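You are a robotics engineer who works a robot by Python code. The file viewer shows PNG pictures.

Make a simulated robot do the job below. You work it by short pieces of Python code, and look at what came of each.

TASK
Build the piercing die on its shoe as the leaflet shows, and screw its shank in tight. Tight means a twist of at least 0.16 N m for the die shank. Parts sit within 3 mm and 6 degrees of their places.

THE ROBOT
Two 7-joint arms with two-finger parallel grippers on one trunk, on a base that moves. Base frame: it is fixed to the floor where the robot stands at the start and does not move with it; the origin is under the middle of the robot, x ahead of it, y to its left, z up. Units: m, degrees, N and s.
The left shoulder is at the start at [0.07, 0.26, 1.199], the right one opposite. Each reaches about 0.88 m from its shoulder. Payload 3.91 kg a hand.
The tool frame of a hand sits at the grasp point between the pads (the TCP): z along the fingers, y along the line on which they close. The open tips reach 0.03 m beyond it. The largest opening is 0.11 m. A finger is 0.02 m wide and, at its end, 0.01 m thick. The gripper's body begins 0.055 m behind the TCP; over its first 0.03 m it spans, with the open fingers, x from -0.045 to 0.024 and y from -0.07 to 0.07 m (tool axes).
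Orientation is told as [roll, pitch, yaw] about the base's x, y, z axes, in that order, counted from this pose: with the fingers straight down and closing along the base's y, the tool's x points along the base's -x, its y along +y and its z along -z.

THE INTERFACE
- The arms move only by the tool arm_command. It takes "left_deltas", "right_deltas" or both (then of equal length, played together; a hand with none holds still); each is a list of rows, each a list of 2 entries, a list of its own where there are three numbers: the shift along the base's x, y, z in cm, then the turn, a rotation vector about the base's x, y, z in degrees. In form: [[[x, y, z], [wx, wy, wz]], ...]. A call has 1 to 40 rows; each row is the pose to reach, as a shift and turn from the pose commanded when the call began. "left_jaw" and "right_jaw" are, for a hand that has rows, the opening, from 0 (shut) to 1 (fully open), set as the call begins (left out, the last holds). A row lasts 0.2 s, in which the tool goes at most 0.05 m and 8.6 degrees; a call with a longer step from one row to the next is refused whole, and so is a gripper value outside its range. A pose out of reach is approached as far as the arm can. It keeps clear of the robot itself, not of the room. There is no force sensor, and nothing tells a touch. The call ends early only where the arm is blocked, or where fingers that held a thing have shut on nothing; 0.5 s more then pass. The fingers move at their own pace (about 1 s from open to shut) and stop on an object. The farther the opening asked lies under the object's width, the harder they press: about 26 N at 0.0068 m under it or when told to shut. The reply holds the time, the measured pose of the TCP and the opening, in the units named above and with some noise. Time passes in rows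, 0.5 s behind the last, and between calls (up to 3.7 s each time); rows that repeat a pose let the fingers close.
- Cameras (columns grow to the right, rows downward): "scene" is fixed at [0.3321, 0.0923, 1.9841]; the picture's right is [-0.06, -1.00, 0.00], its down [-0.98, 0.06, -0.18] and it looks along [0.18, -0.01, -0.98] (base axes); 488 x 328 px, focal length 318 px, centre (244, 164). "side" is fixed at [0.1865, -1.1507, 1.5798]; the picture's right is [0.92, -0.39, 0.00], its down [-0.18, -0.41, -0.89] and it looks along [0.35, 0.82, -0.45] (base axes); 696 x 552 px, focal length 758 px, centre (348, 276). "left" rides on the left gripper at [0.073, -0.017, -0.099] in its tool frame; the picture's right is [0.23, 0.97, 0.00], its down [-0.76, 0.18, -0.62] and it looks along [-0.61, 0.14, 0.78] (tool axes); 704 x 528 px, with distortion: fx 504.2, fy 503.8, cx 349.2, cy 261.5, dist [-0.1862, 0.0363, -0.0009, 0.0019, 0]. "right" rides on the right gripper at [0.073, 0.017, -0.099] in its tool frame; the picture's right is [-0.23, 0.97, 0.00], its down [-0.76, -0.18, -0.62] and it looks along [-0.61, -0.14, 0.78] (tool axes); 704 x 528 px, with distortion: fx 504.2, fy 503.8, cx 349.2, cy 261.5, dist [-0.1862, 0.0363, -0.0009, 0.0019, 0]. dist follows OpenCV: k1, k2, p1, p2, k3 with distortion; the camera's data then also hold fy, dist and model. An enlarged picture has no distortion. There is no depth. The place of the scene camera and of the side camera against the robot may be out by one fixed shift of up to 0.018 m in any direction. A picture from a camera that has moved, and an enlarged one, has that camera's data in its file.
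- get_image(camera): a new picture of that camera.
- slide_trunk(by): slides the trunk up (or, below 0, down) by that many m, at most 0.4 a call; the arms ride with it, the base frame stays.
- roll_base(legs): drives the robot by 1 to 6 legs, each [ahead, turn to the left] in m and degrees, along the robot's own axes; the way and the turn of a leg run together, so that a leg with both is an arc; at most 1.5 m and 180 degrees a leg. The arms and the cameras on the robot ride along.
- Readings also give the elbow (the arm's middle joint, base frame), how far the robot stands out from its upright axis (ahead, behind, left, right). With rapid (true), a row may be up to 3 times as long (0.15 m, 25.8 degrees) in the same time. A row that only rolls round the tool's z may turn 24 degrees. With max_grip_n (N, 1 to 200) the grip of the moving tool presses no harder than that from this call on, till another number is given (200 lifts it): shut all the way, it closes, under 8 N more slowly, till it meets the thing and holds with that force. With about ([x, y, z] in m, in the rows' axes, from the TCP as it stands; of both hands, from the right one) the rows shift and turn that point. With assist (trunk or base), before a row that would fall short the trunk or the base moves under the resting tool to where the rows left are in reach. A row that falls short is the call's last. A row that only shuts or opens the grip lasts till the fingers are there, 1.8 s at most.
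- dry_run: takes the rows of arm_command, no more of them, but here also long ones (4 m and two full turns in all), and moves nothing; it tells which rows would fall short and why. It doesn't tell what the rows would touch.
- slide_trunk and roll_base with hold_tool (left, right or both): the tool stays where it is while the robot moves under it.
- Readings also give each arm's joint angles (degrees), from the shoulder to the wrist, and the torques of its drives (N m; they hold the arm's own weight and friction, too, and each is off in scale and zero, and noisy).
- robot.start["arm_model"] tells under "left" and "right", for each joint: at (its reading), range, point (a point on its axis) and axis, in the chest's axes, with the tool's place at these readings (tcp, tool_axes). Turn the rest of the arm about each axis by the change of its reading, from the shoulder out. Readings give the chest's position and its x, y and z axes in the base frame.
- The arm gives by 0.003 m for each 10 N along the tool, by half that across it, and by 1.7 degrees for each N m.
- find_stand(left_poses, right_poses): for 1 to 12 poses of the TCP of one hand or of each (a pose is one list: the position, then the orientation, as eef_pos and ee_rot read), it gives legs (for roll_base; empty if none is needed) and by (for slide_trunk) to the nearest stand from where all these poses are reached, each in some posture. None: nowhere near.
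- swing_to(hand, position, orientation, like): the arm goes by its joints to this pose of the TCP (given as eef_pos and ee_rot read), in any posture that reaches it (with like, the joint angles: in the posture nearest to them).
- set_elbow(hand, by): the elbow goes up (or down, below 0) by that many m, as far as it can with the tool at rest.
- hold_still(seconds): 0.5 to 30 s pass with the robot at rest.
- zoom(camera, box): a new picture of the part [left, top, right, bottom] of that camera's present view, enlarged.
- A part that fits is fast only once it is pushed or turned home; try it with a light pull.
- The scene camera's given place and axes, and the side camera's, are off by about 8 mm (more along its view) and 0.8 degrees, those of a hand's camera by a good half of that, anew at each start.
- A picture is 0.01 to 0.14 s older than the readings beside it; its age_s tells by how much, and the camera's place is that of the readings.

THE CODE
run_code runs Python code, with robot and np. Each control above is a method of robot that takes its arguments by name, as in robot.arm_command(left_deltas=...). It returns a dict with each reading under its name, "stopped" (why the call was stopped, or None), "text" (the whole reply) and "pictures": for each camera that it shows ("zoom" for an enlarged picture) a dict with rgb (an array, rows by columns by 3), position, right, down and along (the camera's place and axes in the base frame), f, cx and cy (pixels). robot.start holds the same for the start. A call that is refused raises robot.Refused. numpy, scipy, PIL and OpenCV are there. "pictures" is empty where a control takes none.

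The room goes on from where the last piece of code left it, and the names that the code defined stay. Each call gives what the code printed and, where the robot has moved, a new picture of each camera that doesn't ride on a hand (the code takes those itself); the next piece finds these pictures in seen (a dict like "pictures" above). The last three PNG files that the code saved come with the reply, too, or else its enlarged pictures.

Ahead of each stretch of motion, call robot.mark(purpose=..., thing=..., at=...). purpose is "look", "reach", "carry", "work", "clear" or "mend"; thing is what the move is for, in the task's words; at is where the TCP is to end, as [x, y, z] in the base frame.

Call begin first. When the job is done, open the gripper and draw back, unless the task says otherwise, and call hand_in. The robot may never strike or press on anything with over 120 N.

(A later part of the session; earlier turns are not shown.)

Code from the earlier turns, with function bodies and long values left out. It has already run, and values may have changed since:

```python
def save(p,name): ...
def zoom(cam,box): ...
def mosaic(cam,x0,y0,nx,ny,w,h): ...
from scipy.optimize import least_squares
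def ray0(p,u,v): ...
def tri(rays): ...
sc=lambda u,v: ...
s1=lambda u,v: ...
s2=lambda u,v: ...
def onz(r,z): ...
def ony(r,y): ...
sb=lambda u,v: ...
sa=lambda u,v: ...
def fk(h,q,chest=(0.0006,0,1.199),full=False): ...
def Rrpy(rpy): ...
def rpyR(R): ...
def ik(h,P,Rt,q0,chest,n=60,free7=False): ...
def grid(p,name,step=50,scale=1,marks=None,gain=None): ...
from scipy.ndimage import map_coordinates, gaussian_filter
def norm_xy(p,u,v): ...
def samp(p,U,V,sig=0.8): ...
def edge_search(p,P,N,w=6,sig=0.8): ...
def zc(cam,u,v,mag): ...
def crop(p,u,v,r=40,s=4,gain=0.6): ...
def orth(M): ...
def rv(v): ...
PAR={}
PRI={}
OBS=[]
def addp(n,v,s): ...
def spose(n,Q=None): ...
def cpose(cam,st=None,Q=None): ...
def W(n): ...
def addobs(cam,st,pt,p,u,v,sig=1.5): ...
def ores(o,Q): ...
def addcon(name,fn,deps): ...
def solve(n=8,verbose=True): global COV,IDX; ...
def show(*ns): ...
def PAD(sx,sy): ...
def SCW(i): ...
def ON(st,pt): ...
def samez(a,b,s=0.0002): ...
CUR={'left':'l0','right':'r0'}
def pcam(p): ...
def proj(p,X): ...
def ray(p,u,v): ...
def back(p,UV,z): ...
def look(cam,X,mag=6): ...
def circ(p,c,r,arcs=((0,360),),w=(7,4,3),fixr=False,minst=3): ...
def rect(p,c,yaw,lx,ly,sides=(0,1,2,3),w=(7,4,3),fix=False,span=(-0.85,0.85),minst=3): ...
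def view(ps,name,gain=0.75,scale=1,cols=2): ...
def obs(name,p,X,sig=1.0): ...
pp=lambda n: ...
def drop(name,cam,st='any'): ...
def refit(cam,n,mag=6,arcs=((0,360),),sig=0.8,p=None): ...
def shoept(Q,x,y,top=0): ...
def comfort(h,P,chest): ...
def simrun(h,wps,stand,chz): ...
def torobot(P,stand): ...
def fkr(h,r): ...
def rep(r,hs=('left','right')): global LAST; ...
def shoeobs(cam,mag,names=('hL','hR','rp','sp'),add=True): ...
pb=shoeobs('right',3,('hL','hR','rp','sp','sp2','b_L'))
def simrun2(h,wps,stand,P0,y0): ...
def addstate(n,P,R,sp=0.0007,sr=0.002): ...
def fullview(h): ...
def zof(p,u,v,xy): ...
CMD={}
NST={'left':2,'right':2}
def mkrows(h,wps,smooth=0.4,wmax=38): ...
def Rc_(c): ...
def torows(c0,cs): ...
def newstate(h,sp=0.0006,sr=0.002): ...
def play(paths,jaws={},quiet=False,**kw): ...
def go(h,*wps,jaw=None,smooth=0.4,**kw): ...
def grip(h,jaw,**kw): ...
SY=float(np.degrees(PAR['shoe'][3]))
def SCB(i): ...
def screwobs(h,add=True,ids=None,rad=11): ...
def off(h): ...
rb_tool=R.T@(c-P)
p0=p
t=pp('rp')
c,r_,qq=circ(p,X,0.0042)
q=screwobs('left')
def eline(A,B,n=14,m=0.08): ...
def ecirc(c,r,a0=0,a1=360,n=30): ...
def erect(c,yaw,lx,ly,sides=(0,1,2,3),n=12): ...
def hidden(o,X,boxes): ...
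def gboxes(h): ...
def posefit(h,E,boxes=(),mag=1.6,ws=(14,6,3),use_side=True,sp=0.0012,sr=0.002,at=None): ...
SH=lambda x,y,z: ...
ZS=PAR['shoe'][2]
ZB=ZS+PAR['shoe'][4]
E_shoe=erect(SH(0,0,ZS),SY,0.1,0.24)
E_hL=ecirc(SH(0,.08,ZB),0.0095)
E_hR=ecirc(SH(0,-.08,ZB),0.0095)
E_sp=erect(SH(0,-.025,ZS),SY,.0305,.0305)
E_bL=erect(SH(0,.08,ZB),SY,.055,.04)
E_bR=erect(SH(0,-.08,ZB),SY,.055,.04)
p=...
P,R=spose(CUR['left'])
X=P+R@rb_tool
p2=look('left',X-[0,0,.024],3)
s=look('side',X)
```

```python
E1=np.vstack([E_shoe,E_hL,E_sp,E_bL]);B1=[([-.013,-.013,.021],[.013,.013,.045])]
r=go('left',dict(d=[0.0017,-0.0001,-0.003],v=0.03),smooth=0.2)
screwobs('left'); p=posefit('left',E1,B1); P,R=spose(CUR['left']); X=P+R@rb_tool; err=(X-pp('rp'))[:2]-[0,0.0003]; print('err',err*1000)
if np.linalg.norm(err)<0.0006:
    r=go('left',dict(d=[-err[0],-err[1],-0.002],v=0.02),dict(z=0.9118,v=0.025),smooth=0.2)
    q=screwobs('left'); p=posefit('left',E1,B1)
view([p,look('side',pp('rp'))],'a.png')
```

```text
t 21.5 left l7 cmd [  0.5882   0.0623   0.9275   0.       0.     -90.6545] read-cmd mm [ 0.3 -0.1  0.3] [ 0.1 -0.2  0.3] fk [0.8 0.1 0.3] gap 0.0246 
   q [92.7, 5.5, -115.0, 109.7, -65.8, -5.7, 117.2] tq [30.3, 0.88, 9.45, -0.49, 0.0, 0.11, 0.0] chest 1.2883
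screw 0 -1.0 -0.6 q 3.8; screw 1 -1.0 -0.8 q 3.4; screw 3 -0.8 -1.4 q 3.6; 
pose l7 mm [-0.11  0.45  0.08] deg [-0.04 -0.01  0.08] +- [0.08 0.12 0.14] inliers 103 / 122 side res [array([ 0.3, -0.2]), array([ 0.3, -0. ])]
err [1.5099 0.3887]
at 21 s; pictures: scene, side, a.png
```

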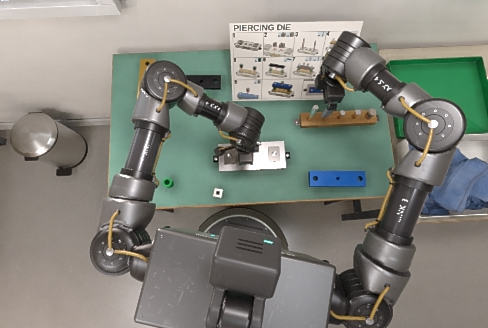

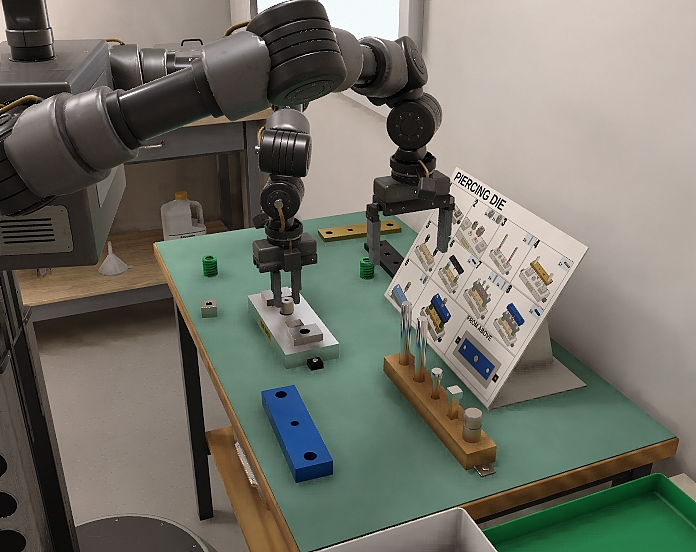

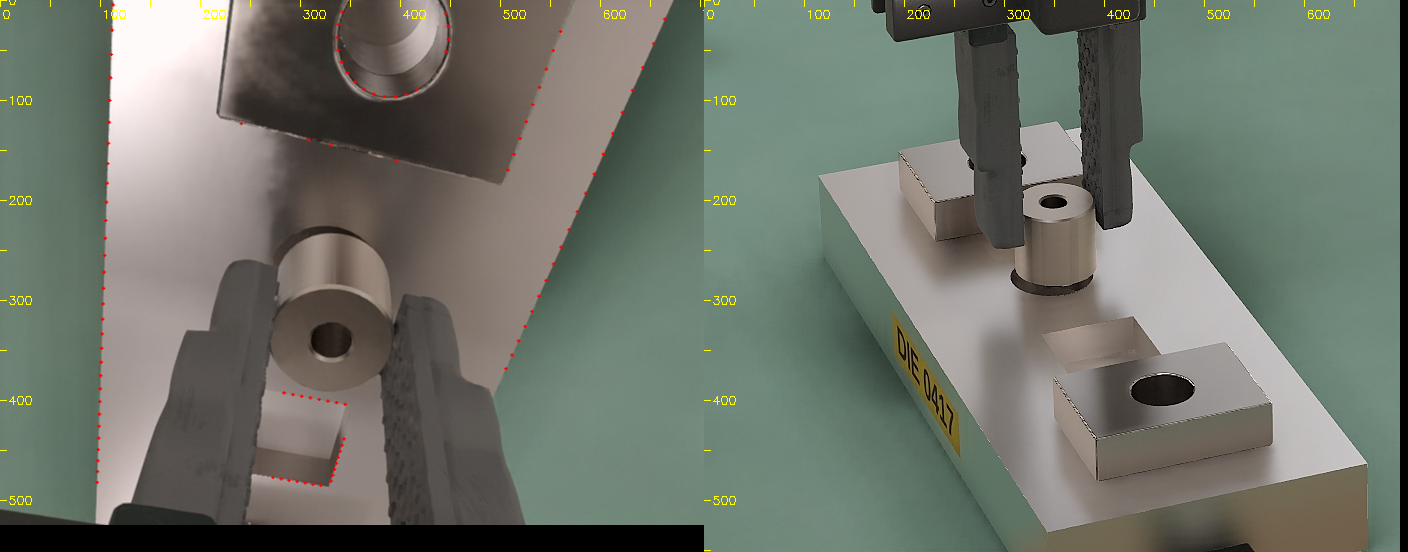

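```python
r=go('left',dict(d=[-0.0014,-0.0002,-0.001],v=0.03),smooth=0.0)
screwobs('left'); p=posefit('left',E1,B1); P,R=spose(CUR['left']); X=P+R@rb_tool; err=(X-pp('rp'))[:2]-[0,0.0003]; print('err',err*1000)
if np.linalg.norm(err)<0.0006:
    r=go('left',dict(z=0.9118,v=0.025),smooth=0.2)
    q=screwobs('left'); p=posefit('left',E1,B1)
view([p,look('side',pp('rp'))],'a.png')
```

```text
t 22.0 left l8 cmd [  0.5868   0.0621   0.9265   0.       0.     -90.6545] read-cmd mm [-0.2 -0.8 -0.7] [ 0.1 -0.2  0.3] fk [-0.5 -0.3 -0.9] gap 0.0246 
   q [92.4, 5.2, -115.1, 109.7, -65.8, -5.9, 117.5] tq [30.64, 0.44, 9.57, -0.65, -0.03, 0.17, -0.16] chest 1.2883
screw 0 -1.8 1.8 q 3.5; screw 1 -1.8 1.6 q 3.3; screw 3 -1.8 1.0 q 3.5; 
pose l8 mm [-0.62 -0.15 -0.36] deg [-0.04 -0.02  0.1 ] +- [0.08 0.12 0.14] inliers 100 / 124 side res [array([ 0.2, -0.2]), array([ 0.1, -0.1])]
err [-0.3934 -0.4123]
t 23.0 left l9 cmd [  0.5868   0.0621   0.9118   0.       0.     -90.6545] read-cmd mm [ 0.1 -0.2  2.2] [ 0.1 -0.2  0.2] fk [0.2 0.3 0.9] gap 0.0248 
   q [90.8, 5.1, -115.9, 108.2, -65.2, -7.0, 116.1] tq [28.0, 0.0, 8.34, -0.15, 0.32, -0.08, 0.03] chest 1.2885
screw 0 0.0 -4.0 q 3.6; screw 1 0.0 -4.2 q 3.4; screw 3 0.0 -4.6 q 3.8; 
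pose l9 mm [0.1  0.4  1.23] deg [-0.02  0.01  0.07] +- [0.07 0.1  0.12] inliers 107 / 126 side res [array([-0.1, -0.3]), array([-0.2, -0.1])]
at 23 s; pictures: scene, side, a.png
```

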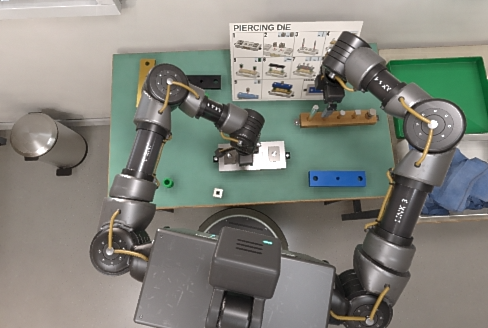

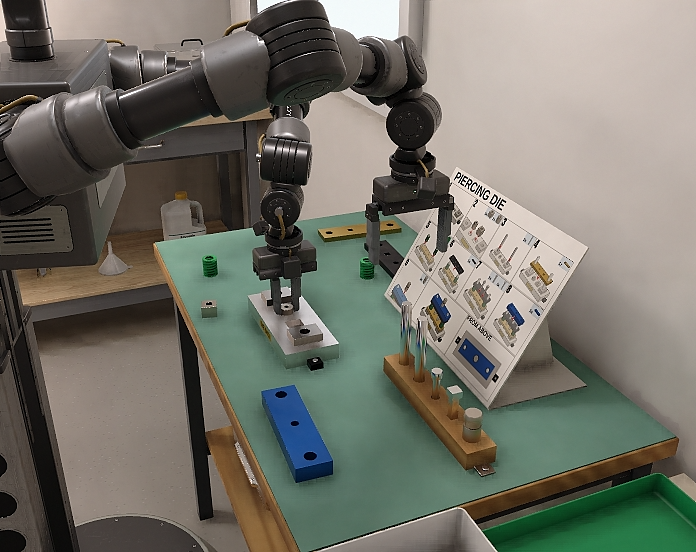

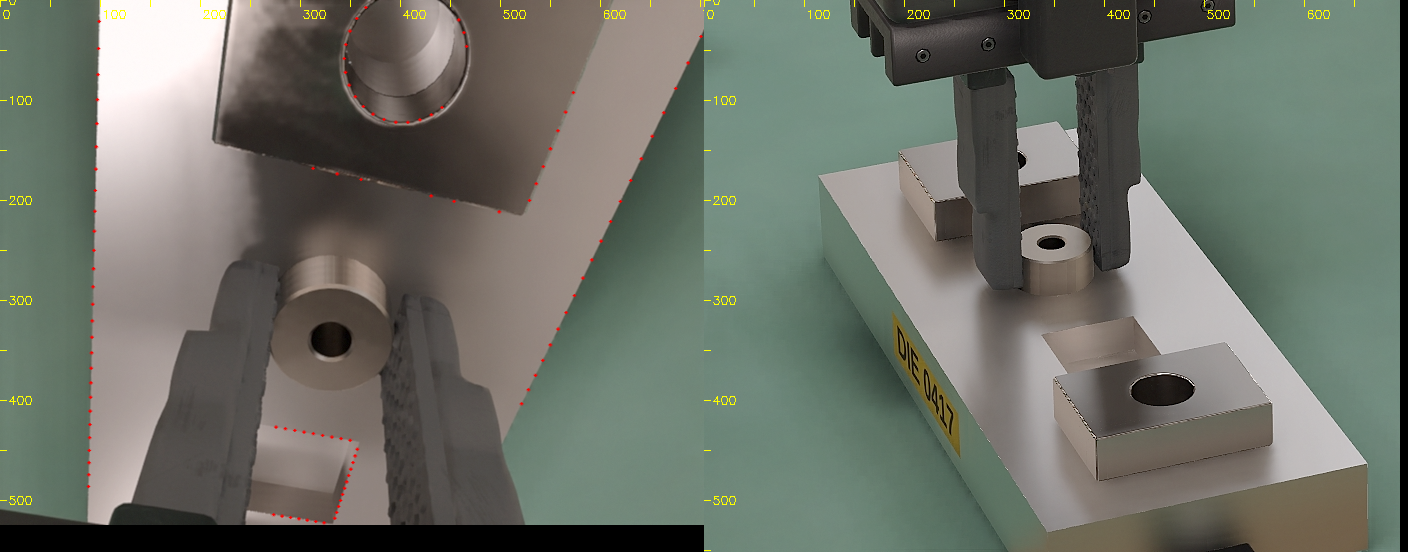

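```python
robot.mark(purpose='work',thing='round die button',at=list(CMD['left'][:3]))
r=go('left',dict(z=0.9075,v=0.02),smooth=0.2); screwobs('left'); p=posefit('left',E1,B1,sp=0.004,ws=(25,14,6,3))
r=go('left',dict(z=0.9155,v=0.02),smooth=0.2); screwobs('left'); p2=posefit('left',E1,B1,sp=0.003)
view([p,p2],'a.png')
```

```text
t 23.6 left l10 cmd [  0.5868   0.0621   0.9075   0.       0.     -90.6545] read-cmd mm [ 0.  -0.2  6.1] [-0.  -0.3  0.2] fk [-0.5 -0.1  4.4] gap 0.0246 
   q [90.7, 5.1, -115.9, 108.1, -65.2, -7.2, 115.9] tq [22.62, -0.63, 5.73, -0.17, 0.29, -0.21, 0.06] chest 1.2881
screw 0 4.8 7.0 q 1.4; screw 1 0.6 -7.0 q 0.4; screw 3 3.2 6.0 q 1.2; 
pose l10 mm [ 1.13 -2.17 -1.23] deg [-0.01 -0.15 -0.02] +- [0.12 0.14 0.24] inliers 21 / 37 side res [array([ 0.7, -0.8]), array([ 2.8, -0.6])]
t 24.7 left l11 cmd [  0.5868   0.0621   0.9155   0.       0.     -90.6545] read-cmd mm [-0.7 -2.1 -0.9] [ 0.3 -0.   0.3] fk [ 0.8 -0.1 -1.1] gap 0.0246 
   q [90.9, 4.9, -115.6, 108.2, -65.6, -6.8, 116.4] tq [32.13, -0.71, 10.8, 0.09, 0.4, -0.43, 0.06] chest 1.2886
screw 0 0.0 4.8 q 3.6; screw 1 -0.2 4.6 q 3.7; screw 3 -0.2 4.0 q 3.5; 
pose l11 mm [-0.28 -0.17 -1.33] deg [0.04 0.01 0.09] +- [0.07 0.11 0.13] inliers 104 / 127 side res [array([-0.3, -0.4]), array([-0.1, -0.2])]
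at 25 s; pictures: scene, side, a.png
```

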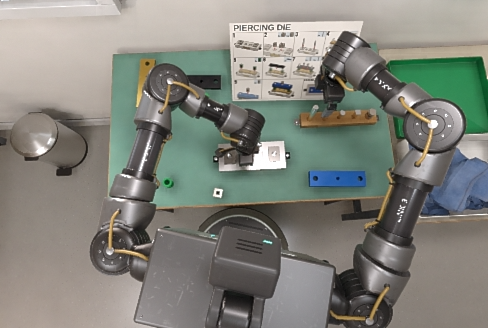

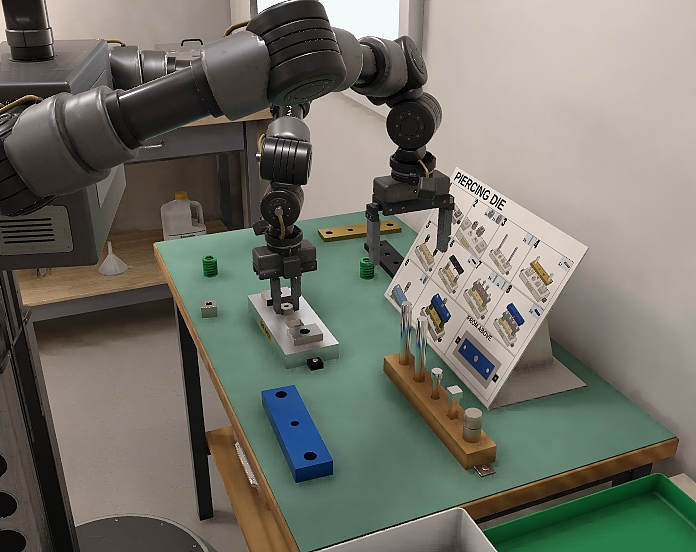

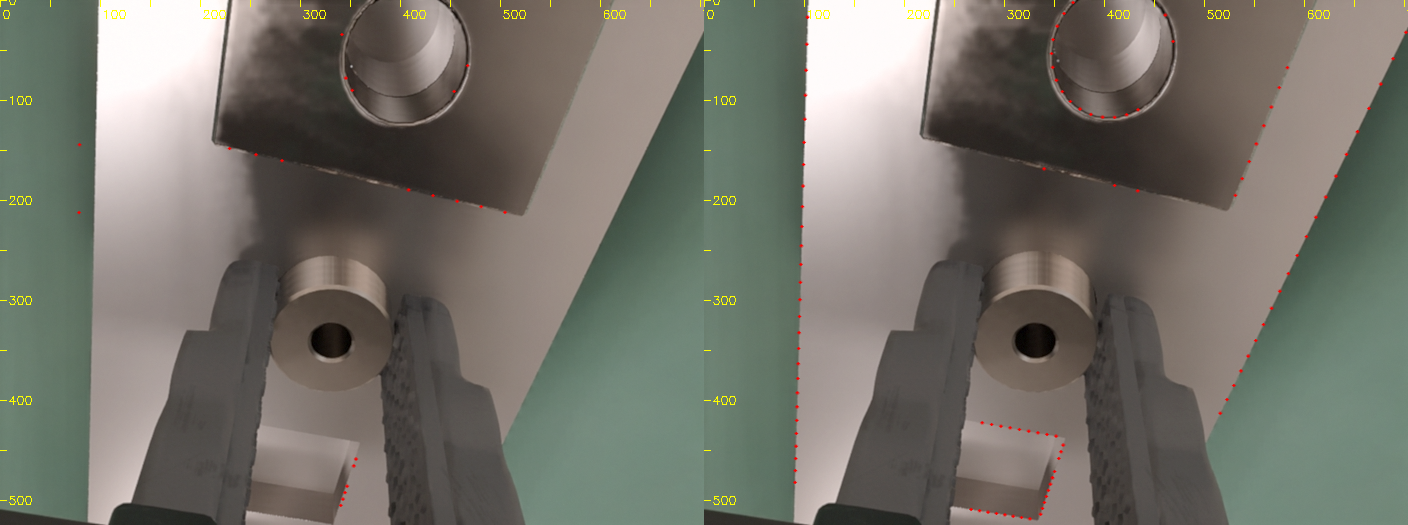

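```python
def dropstate(st):
    OBS[:]=[o for o in OBS if 's_'+st not in o['deps']]
dropstate('l10')
def newstate(h,sp=0.0012,sr=0.002):
    NST[h]+=1; n=h[0]+str(NST[h]); addstate(n,CMD[h][:3],Rc_(CMD[h]),sp,sr); CUR[h]=n
    d=(np.array(LAST[h+'_eef_pos'])+fkr(h,LAST)[0])/2-CMD[h][:3]; PAR['s_'+n][:3]=d; PRI['s_'+n][0][:3]=d
r=go('left',dict(z=0.9175,v=0.01),smooth=0.2); screwobs('left'); p2=posefit('left',E1,B1)
view([p2,look('side',pp('rp'))],'a.png')
```

```text
t 25.4 left l12 cmd [  0.5868   0.0621   0.9175   0.       0.     -90.6545] read-cmd mm [-0.5 -1.  -2.3] [ 0.3 -0.   0.3] fk [ 0.7 -0.2 -2.1] gap 0.0246 
   q [91.0, 4.9, -115.5, 108.3, -65.7, -6.7, 116.5] tq [33.04, 0.28, 10.96, 0.82, 0.45, -0.28, 0.0] chest 1.2886
screw 0 -1.0 0.4 q 3.4; screw 1 -1.4 0.6 q 3.4; screw 3 -1.4 -0.2 q 3.6; 
pose l12 mm [-0.27 -0.17 -2.29] deg [0.05 0.01 0.06] +- [0.07 0.1  0.13] inliers 106 / 126 side res [array([-0.6, -0.4]), array([-0.1, -0.7])]
at 25 s; pictures: scene, side, a.png
```

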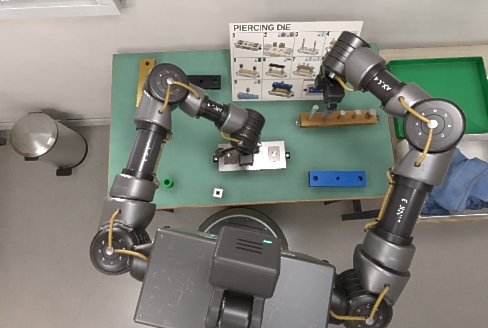

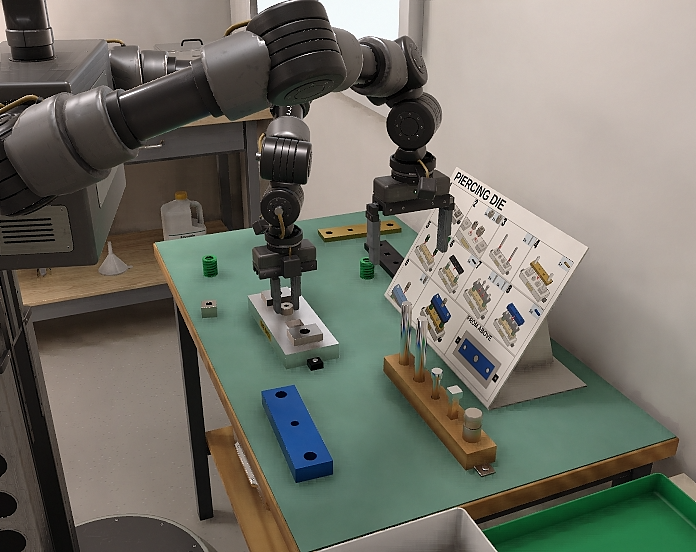

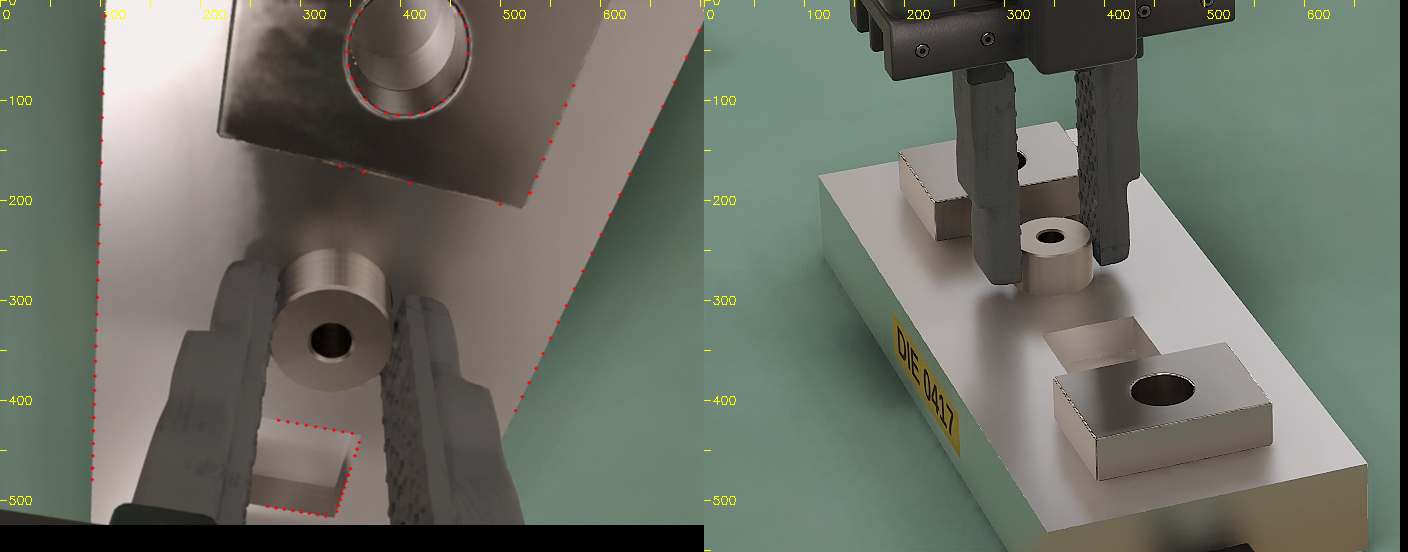

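```python
def dry(h,*wps,smooth=0.4):
    cs=mkrows(h,wps,smooth); k=int(np.ceil(len(cs)/40)); cs=cs[::-1][::k][::-1]; t=robot.dry_run(**{h+'_deltas':torows(CMD[h],cs)})['text']; print(t); return t.startswith('every')
r=go('left',dict(z=0.9115,v=0.03),smooth=0.1)
robot.mark(purpose='clear',thing='round die button',at=[0.5868,0.0621,0.95])
r=grip('left',0.047)
s=look('side',pp('rp')); c,r_,qq=circ(s,pp('rp')+[0,0,0.012],0.0045); print('button top z',zof(s,*proj(s,c)[0],pp('rp')))
t=pp('sqb'); w=(dict(z=0.95,v=0.12),dict(p=[0.50,0.135,0.945],yaw=-101),dict(p=[t[0],t[1],0.922],yaw=-104.5,v=0.1),dict(z=0.915,v=0.03))
if dry('left',*w):
    robot.mark(purpose='reach',thing='square die button',at=[t[0],t[1],0.8945])
    r=go('left',*w); q=screwobs('left')
    p=look('left',t,3); print(rect(p,t,-14.5,0.029,0.029,w=(16,6,3)),t)
    view([s,q,p],'a.png')
```

```text
t 26.1 left l13 cmd [  0.5868   0.0621   0.9115   0.       0.     -90.6545] read-cmd mm [ 0.8 -0.8  0.9] [ 0.1 -0.2  0.3] fk [ 0.9 -0.5  2.1] gap 0.0246 
   q [91.6, 4.6, -116.5, 108.5, -64.7, -6.7, 116.9] tq [28.8, -1.65, 9.82, 0.41, 0.85, -0.05, -0.1] chest 1.2873
t 26.7 left l14 cmd [  0.5868   0.0621   0.9115   0.       0.     -90.6545] read-cmd mm [-0.7 -2.2 -0. ] [ 0.1 -0.3  0.3] fk [-1.3 -1.5 -0.4] gap 0.0468 
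   q [91.4, 4.4, -116.6, 108.4, -64.7, -6.9, 117.0] tq [29.46, 0.62, 9.75, 0.08, 0.07, 0.1, -0.12] chest 1.2863
button top z 0.8911113775506305
every row is in reach
t 29.4 left l15 cmd [   0.4604    0.166     0.915     0.        0.     -104.5   ] read-cmd mm [-0.5 -0.9 -0.1] [ 0.  -0.2 -0.1] fk [-2.   0.3  0.1] gap 0.0468 
   q [87.6, 2.9, -121.8, 141.2, -70.8, -26.1, 135.1] tq [25.19, -0.1, 5.75, 1.78, -0.17, 0.08, 0.02] chest 1.2898
screw 0 2.4 2.2 q 3.7; screw 1 2.4 2.2 q 3.5; screw 3 2.2 2.0 q 3.6; 
(array([0.4598, 0.165 , 0.8728]), -14.405935748608595, array([0.0297, 0.0287]), 0.9479166666666666) [0.4604 0.166  0.8728]
at 29 s; pictures: scene, side, a.png
```

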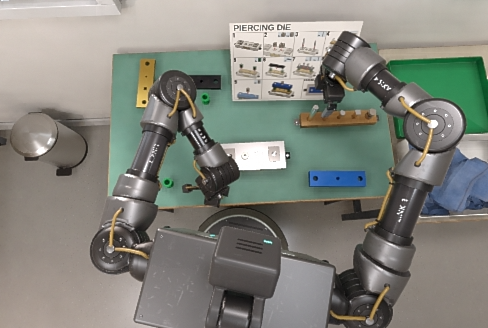

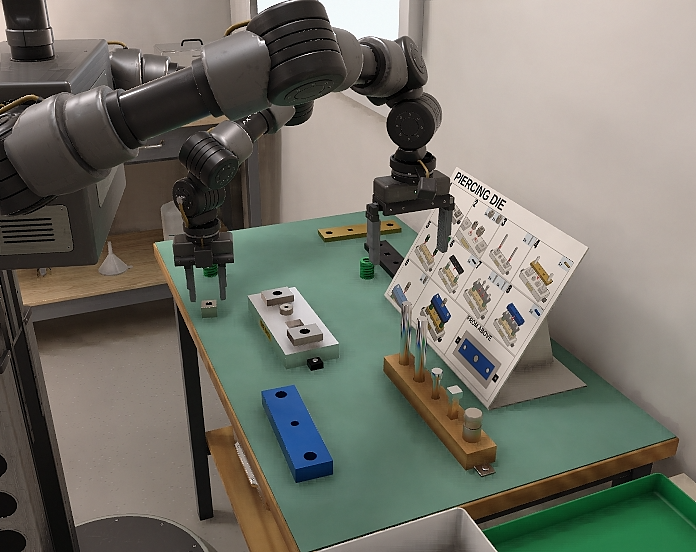

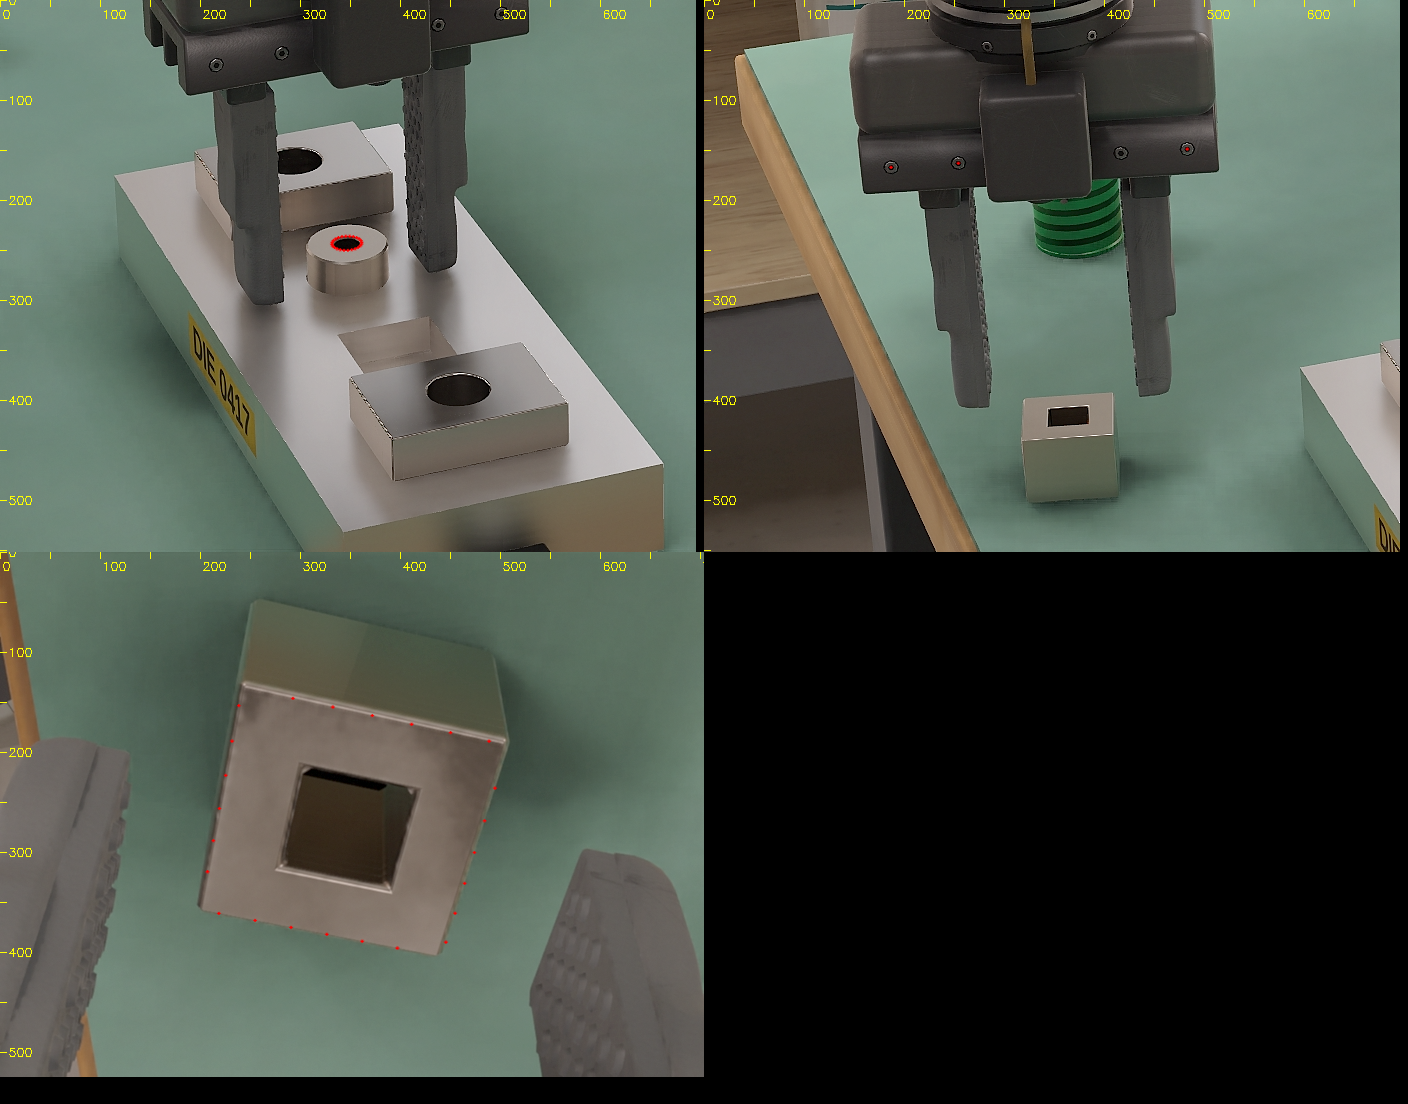

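```python
def setst(h,d=(0,0,0)): PAR['s_'+CUR[h]][:]=np.r_[d,0,0,0]
def intool(h,X):
    P,R=spose(CUR[h]); return R.T@(np.array(X)-P)
def inworld(h,x):
    P,R=spose(CUR[h]); return P+R@np.array(x)
def newstate(h,sp=0.0012,sr=0.002):
    NST[h]+=1; n=h[0]+str(NST[h]); addstate(n,CMD[h][:3],Rc_(CMD[h]),sp,sr); CUR[h]=n
    d=(np.array(LAST[h+'_eef_pos'])+fkr(h,LAST)[0])/2-CMD[h][:3]; d=np.where(abs(d)>0.0016,d,0.4*d); PAR['s_'+n][:3]=d; PRI['s_'+n][0][:3]=d
r=go('left',dict(z=0.8945,v=0.06)); r=grip('left',0); setst('left')
t=pp('sqb'); t[2]=0.8733; p0=look('left',t,3); c,yw,l,qq=rect(p0,t,-14.5,0.029,0.029,w=(16,6,3)); print(intool('left',c),yw,l,qq); c2=rect(p0,t,-14.5,0.0135,0.0135,w=(10,6,3)); print(intool('left',c2[0]),c2[1:])
sq_tool=intool('left',c); dy=yw+14.5
yaw=-90+SY-dy; tg=pp('sp')-Rc_([0,0,0,0,0,yaw])@np.r_[sq_tool[:2],0]
robot.mark(purpose='carry',thing='square die button',at=[tg[0],tg[1],0.9125])
r=go('left',dict(d=[0.005,-0.005,0.03],v=0.12),dict(p=[0.50,0.115,0.955],yaw=-100),dict(p=[tg[0],tg[1],0.955],yaw=yaw,v=0.15),dict(z=0.928,v=0.04))
screwobs('left'); E2=np.vstack([E_shoe,E_bL,E_bR,E_hR,erect(SH(0,-.025,ZS),SY,.0305,.0305,(1,))]);B2=[([-.015,-.015,.021],[.015,.015,.045])]
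p=posefit('left',E2,B2); X=inworld('left',sq_tool); print('err',(X-pp('sp'))*1000)
p2=look('left',X-[0,0,.012],2.5); print(rect(p2,X,SY,0.029,0.029),pp('sp'))
s=look('side',X); print(rect(s,X,SY,0.029,0.029,sides=(1,3,0)))
view([p0,p,p2,s],'a.png')
```

```text
t 30.5 left l16 cmd [   0.4604    0.166     0.8945    0.        0.     -104.5   ] read-cmd mm [-0.4 -1.   1.1] [ 0.  -0.2 -0.1] fk [-2.9 -1.   1.8] gap 0.0468 
   q [84.6, 3.4, -123.0, 138.4, -70.7, -28.2, 132.3] tq [24.5, -0.12, 6.41, 1.47, 0.0, 0.04, -0.02] chest 1.2898
t 31.2 left l17 cmd [   0.4604    0.166     0.8945    0.        0.     -104.5   ] read-cmd mm [-0.9 -1.1  0.9] [ 0.  -0.2 -0.1] fk [-2.7 -1.3  1.8] gap 0.0298 
   q [84.6, 3.4, -123.0, 138.4, -70.7, -28.3, 132.4] tq [24.22, -1.0, 6.32, 1.78, -0.01, 0.13, -0.03] chest 1.2898
[0.0018 0.     0.0212] -14.472946494302949 [0.0293 0.0284] 0.8333333333333334
[ 0.0015 -0.0002  0.0212] (-14.551048927684322, array([0.0131, 0.0134]), 0.7604166666666666)
t 34.1 left l18 cmd [  0.5859   0.0106   0.928    0.       0.     -90.6815] read-cmd mm [-0.3  0.2  1.1] [ 0.2  0.1 -0. ] fk [ 0.5 -0.9  0.4] gap 0.0299 
   q [92.9, -2.0, -114.5, 100.7, -65.4, -1.4, 116.2] tq [30.79, 0.36, 9.88, -0.23, 0.1, -0.04, -0.04] chest 1.2876
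screw 0 0.8 -1.2 q 3.8; screw 1 0.6 -1.0 q 3.3; screw 3 1.6 -0.8 q 3.6; 
pose l18 mm [-0.11 -0.72  0.94] deg [ 0.03  0.11 -0.13] +- [0.09 0.13 0.14] inliers 95 / 95 side res [array([-0.8, -0.2]), array([-0.4, -0.2])]
err [-0.1461 -0.7139 28.4557]
(array([0.586 , 0.0117, 0.9077]), -0.7396930634766455, array([0.029 , 0.0284]), 0.8958333333333334) [0.5859 0.0124 0.8793]
(array([0.5854, 0.0098, 0.9077]), -1.4679571005569498, array([0.029 , 0.0298]), 0.7361111111111112)
at 34 s; pictures: scene, side, a.png
```

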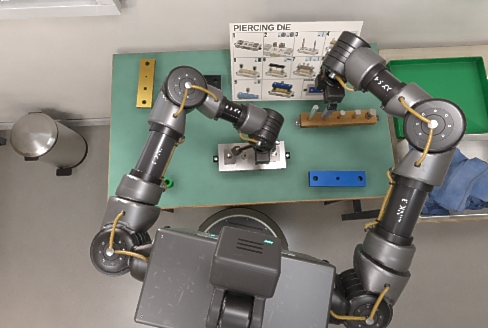

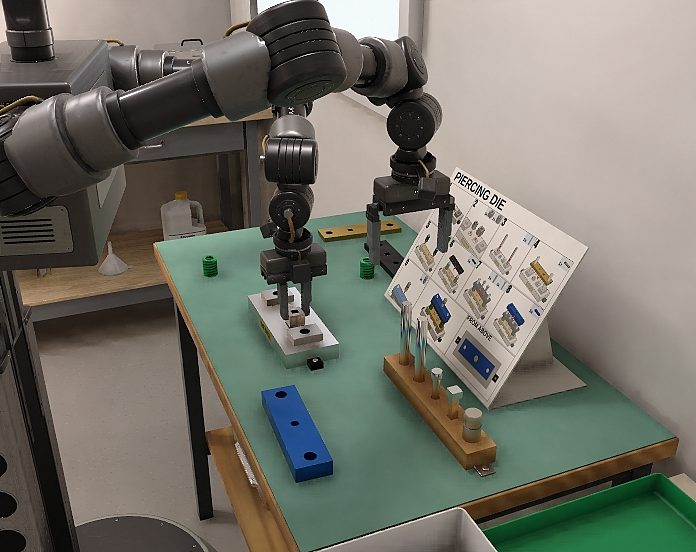

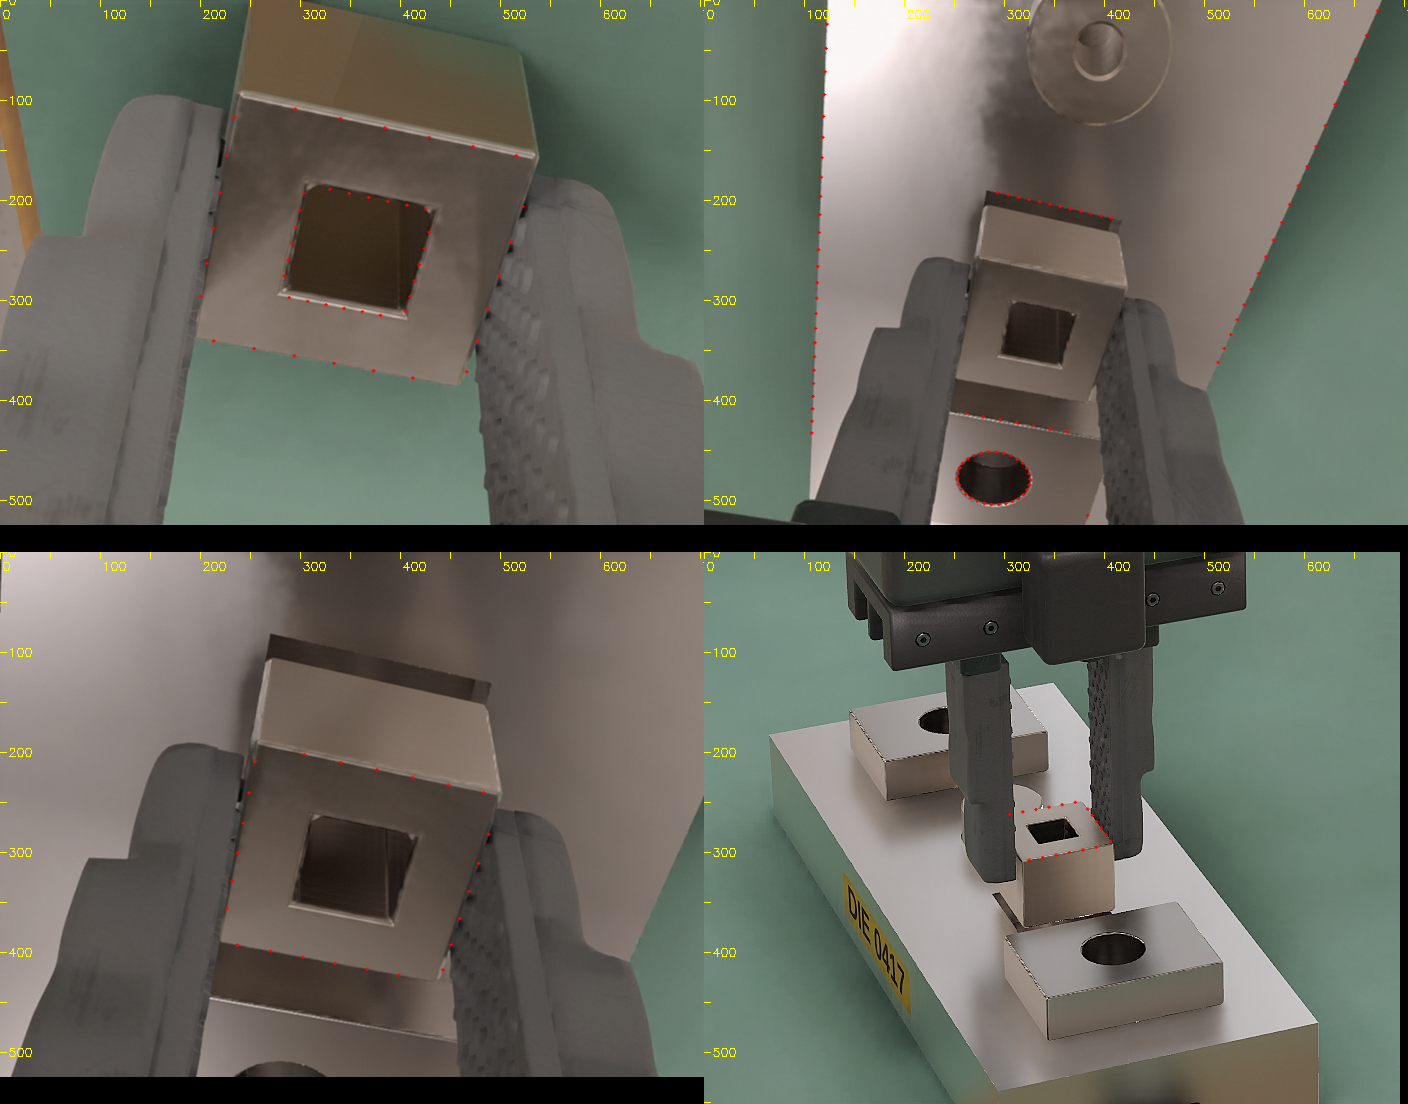

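```python
sq_tool=intool('left',[0.5859,0.0112,0.9069]); print(sq_tool)
def meas(h,E,B,xt,target,**kw):
    global p
    screwobs(h); p=posefit(h,E,B,**kw); e=inworld(h,xt)-target; print('err mm',(e*1000).round(2)); return e
r=go('left',dict(d=[0,0.0011,-0.002],v=0.02),smooth=0.05)
e=meas('left',E2,B2,sq_tool,pp('sp'))
if abs(e[:2]).max()<0.0005:
    r=go('left',dict(d=[-e[0]*.7,-e[1]*.7,-0.0015],v=0.015),dict(z=0.9115,v=0.025),smooth=0.2)
    e=meas('left',E2,B2,sq_tool,pp('sp'))
view([p,look('side',pp('sp'))],'a.png')
```

```text
[0.0013 0.0001 0.022 ]
t 34.6 left l19 cmd [  0.5859   0.0117   0.926    0.       0.     -90.6815] read-cmd mm [-0.  -2.1 -0.2] [0.2 0.1 0.1] fk [ 0.8 -1.4  0.2] gap 0.0299 
   q [92.6, -1.9, -114.6, 100.6, -65.3, -1.7, 116.0] tq [30.88, 1.1, 9.18, -0.16, 0.09, 0.02, -0.05] chest 1.2876
screw 0 0.0 -2.6 q 3.6; screw 1 -0.2 -2.4 q 3.3; screw 3 0.4 -2.0 q 3.4; 
pose l19 mm [ 0.27 -0.87  0.35] deg [ 0.02  0.09 -0.13] +- [0.09 0.13 0.14] inliers 96 / 96 side res [array([-0.6, -0.1]), array([-0.4, -0.1])]
err mm [ 0.36 -0.21 25.03]
t 35.8 left l20 cmd [  0.5857   0.0118   0.9115   0.       0.     -90.6815] read-cmd mm [ 0.5 -1.   0.9] [ 0.2 -0.1 -0. ] fk [ 1.1 -1.1  1.6] gap 0.0299 
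   q [91.1, -2.2, -115.5, 99.5, -64.8, -3.1, 115.4] tq [27.89, -0.37, 9.16, -0.28, 0.51, 0.33, -0.06] chest 1.2877
screw 0 -1.0 -2.4 q 3.5; screw 1 -0.8 -2.4 q 3.4; screw 3 -0.4 -2.4 q 3.5; 
pose l20 mm [-0.04 -0.72  1.56] deg [ 0.04  0.02 -0.09] +- [0.08 0.12 0.13] inliers 76 / 76 side res [array([-0.2, -0.3]), array([-0.3, -0.2])]
err mm [-0.18  0.09 11.74]
at 36 s; pictures: scene, side, a.png
```

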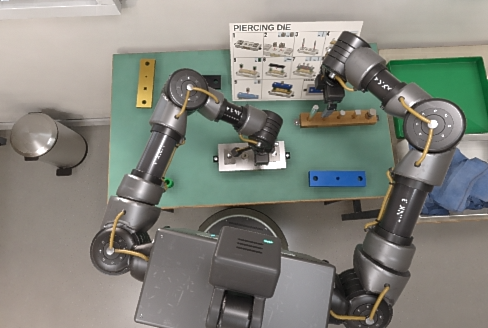

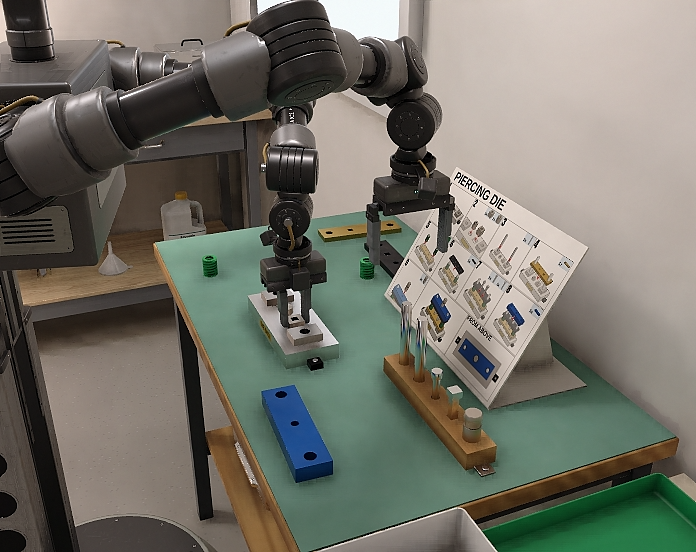

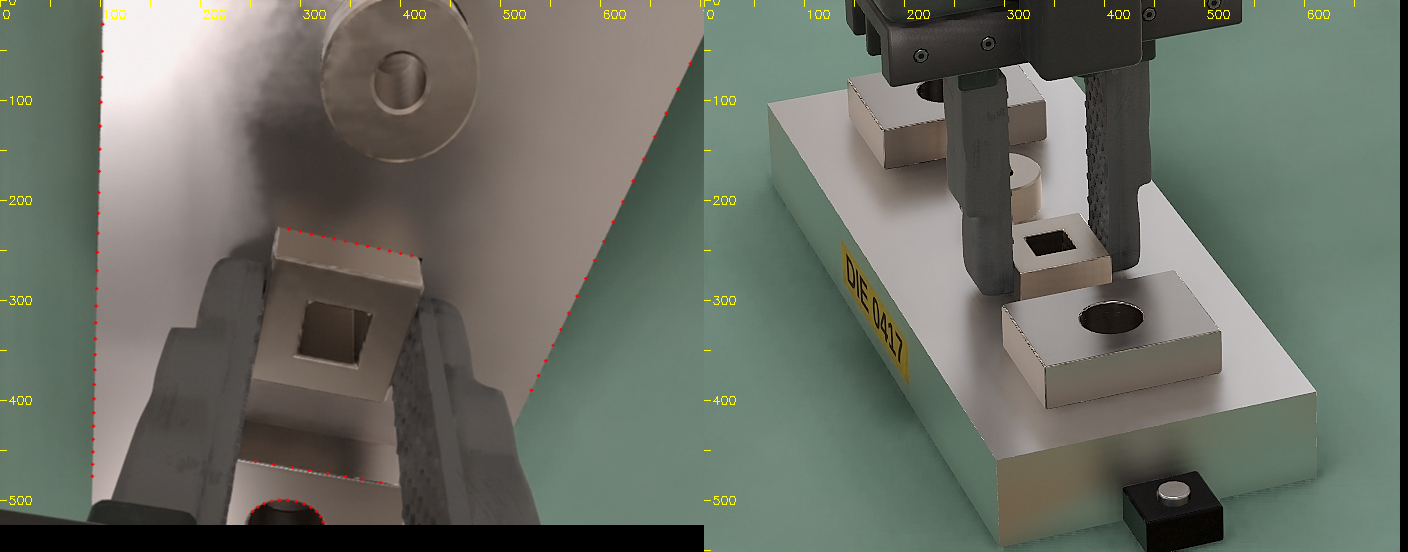

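```python
robot.mark(purpose='work',thing='square die button',at=list(CMD['left'][:3]))
r=go('left',dict(z=0.9072,v=0.02),dict(t=0.3),dict(z=0.9165,v=0.025),smooth=0.1)
e=meas('left',E2,B2,sq_tool,pp('sp'))
```

```text
t 37.2 left l21 cmd [  0.5857   0.0118   0.9165   0.       0.     -90.6815] read-cmd mm [-0.3 -1.7  0.4] [ 0.2  0.2 -0. ] fk [ 1.  -1.4  0.5] gap 0.0299 
   q [91.4, -2.0, -115.0, 99.7, -65.1, -2.6, 115.3] tq [31.84, 0.14, 10.08, -0.41, -0.16, 0.15, -0.05] chest 1.2875
screw 0 0.8 -0.2 q 3.7; screw 1 0.6 0.0 q 3.6; screw 3 1.2 0.2 q 3.6; 
pose l21 mm [ 0.11 -0.85  0.29] deg [ 0.04  0.09 -0.11] +- [0.08 0.12 0.13] inliers 80 / 80 side res [array([-0.8, -0.1]), array([-0.4, -0.2])]
err mm [-0.06 -0.03 15.46]
at 37 s; pictures: scene, side, 243_zoom.png, 244_zoom.png
```

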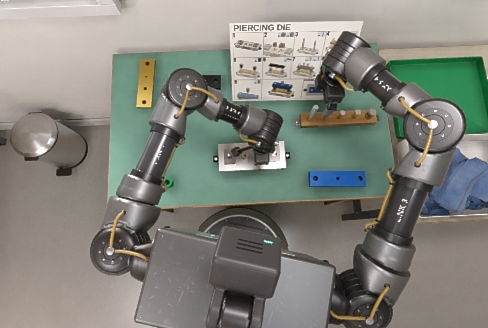

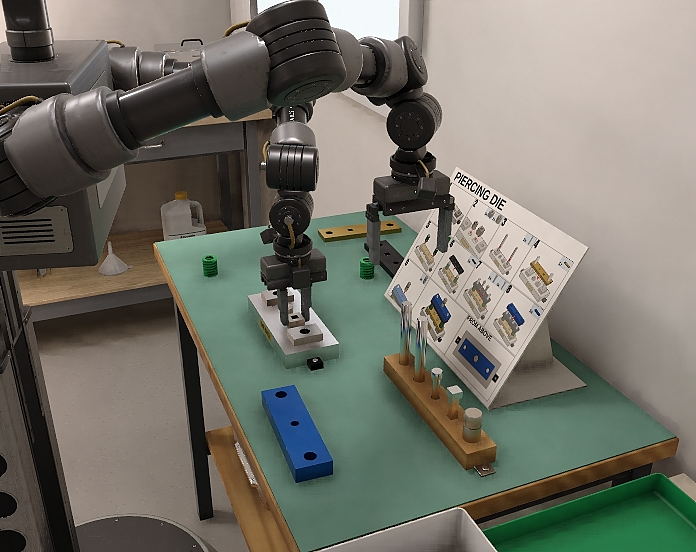

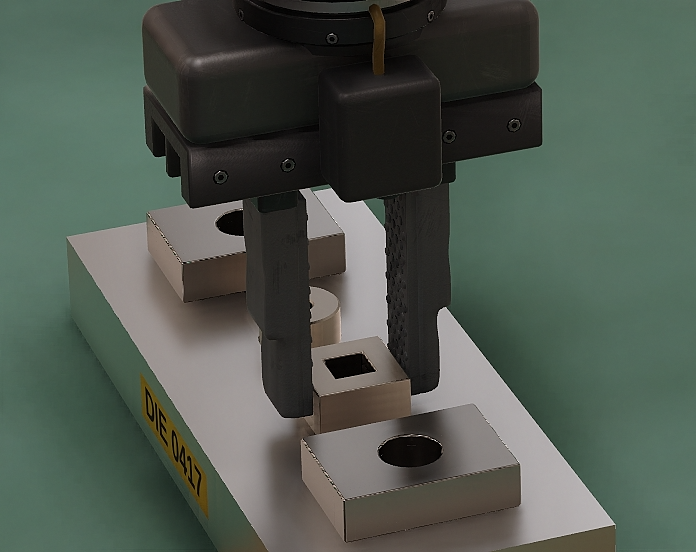

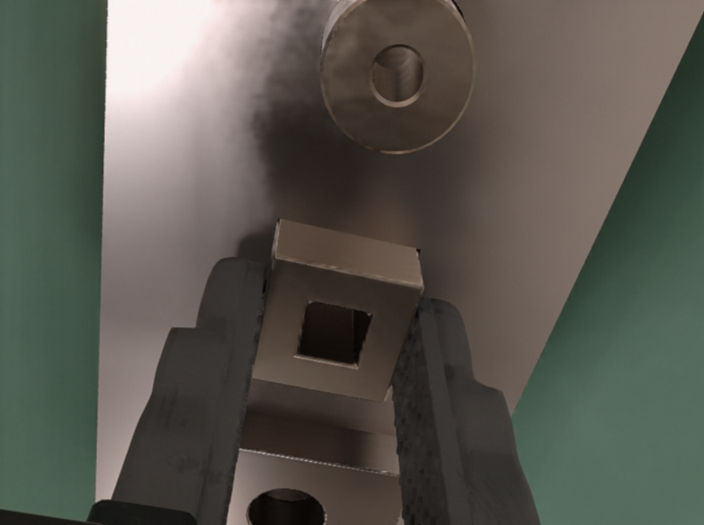

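```python
r=go('left',dict(z=0.927,v=0.04),smooth=0.2)
e=meas('left',E2,B2,sq_tool,pp('sp'))
if abs(e[:2]).max()<0.0005:
    r=go('left',dict(z=0.9045,v=0.025),smooth=0.2)
    e=meas('left',E2,B2,sq_tool,pp('sp')); p1_=p
    r=go('left',dict(z=0.9152,v=0.02),smooth=0.2)
    e=meas('left',E2,B2,sq_tool,pp('sp'))
    view([p1_,p],'a.png')
```

```text
t 38.3 left l22 cmd [  0.5857   0.0118   0.927    0.       0.     -90.6815] read-cmd mm [ 0.4 -0.7  0. ] [ 0.2  0.2 -0. ] fk [ 0.5  0.6 -0.4] gap 0.0299 
   q [92.4, -1.6, -114.2, 101.0, -65.9, -2.0, 116.2] tq [33.1, 0.62, 10.25, 0.09, -0.15, 0.08, -0.05] chest 1.2876
screw 0 -2.6 -1.2 q 3.7; screw 1 -2.4 -1.0 q 3.3; screw 3 -1.8 -0.8 q 4.0; 
pose l22 mm [-0.49  0.51  0.14] deg [ 0.03  0.08 -0.13] +- [0.09 0.13 0.14] inliers 94 / 94 side res [array([-0.3, -0.1]), array([-0.5, -0.1])]
err mm [-0.65  1.31 25.82]
at 38 s; pictures: scene, side, 247_zoom.png, 248_zoom.png
```

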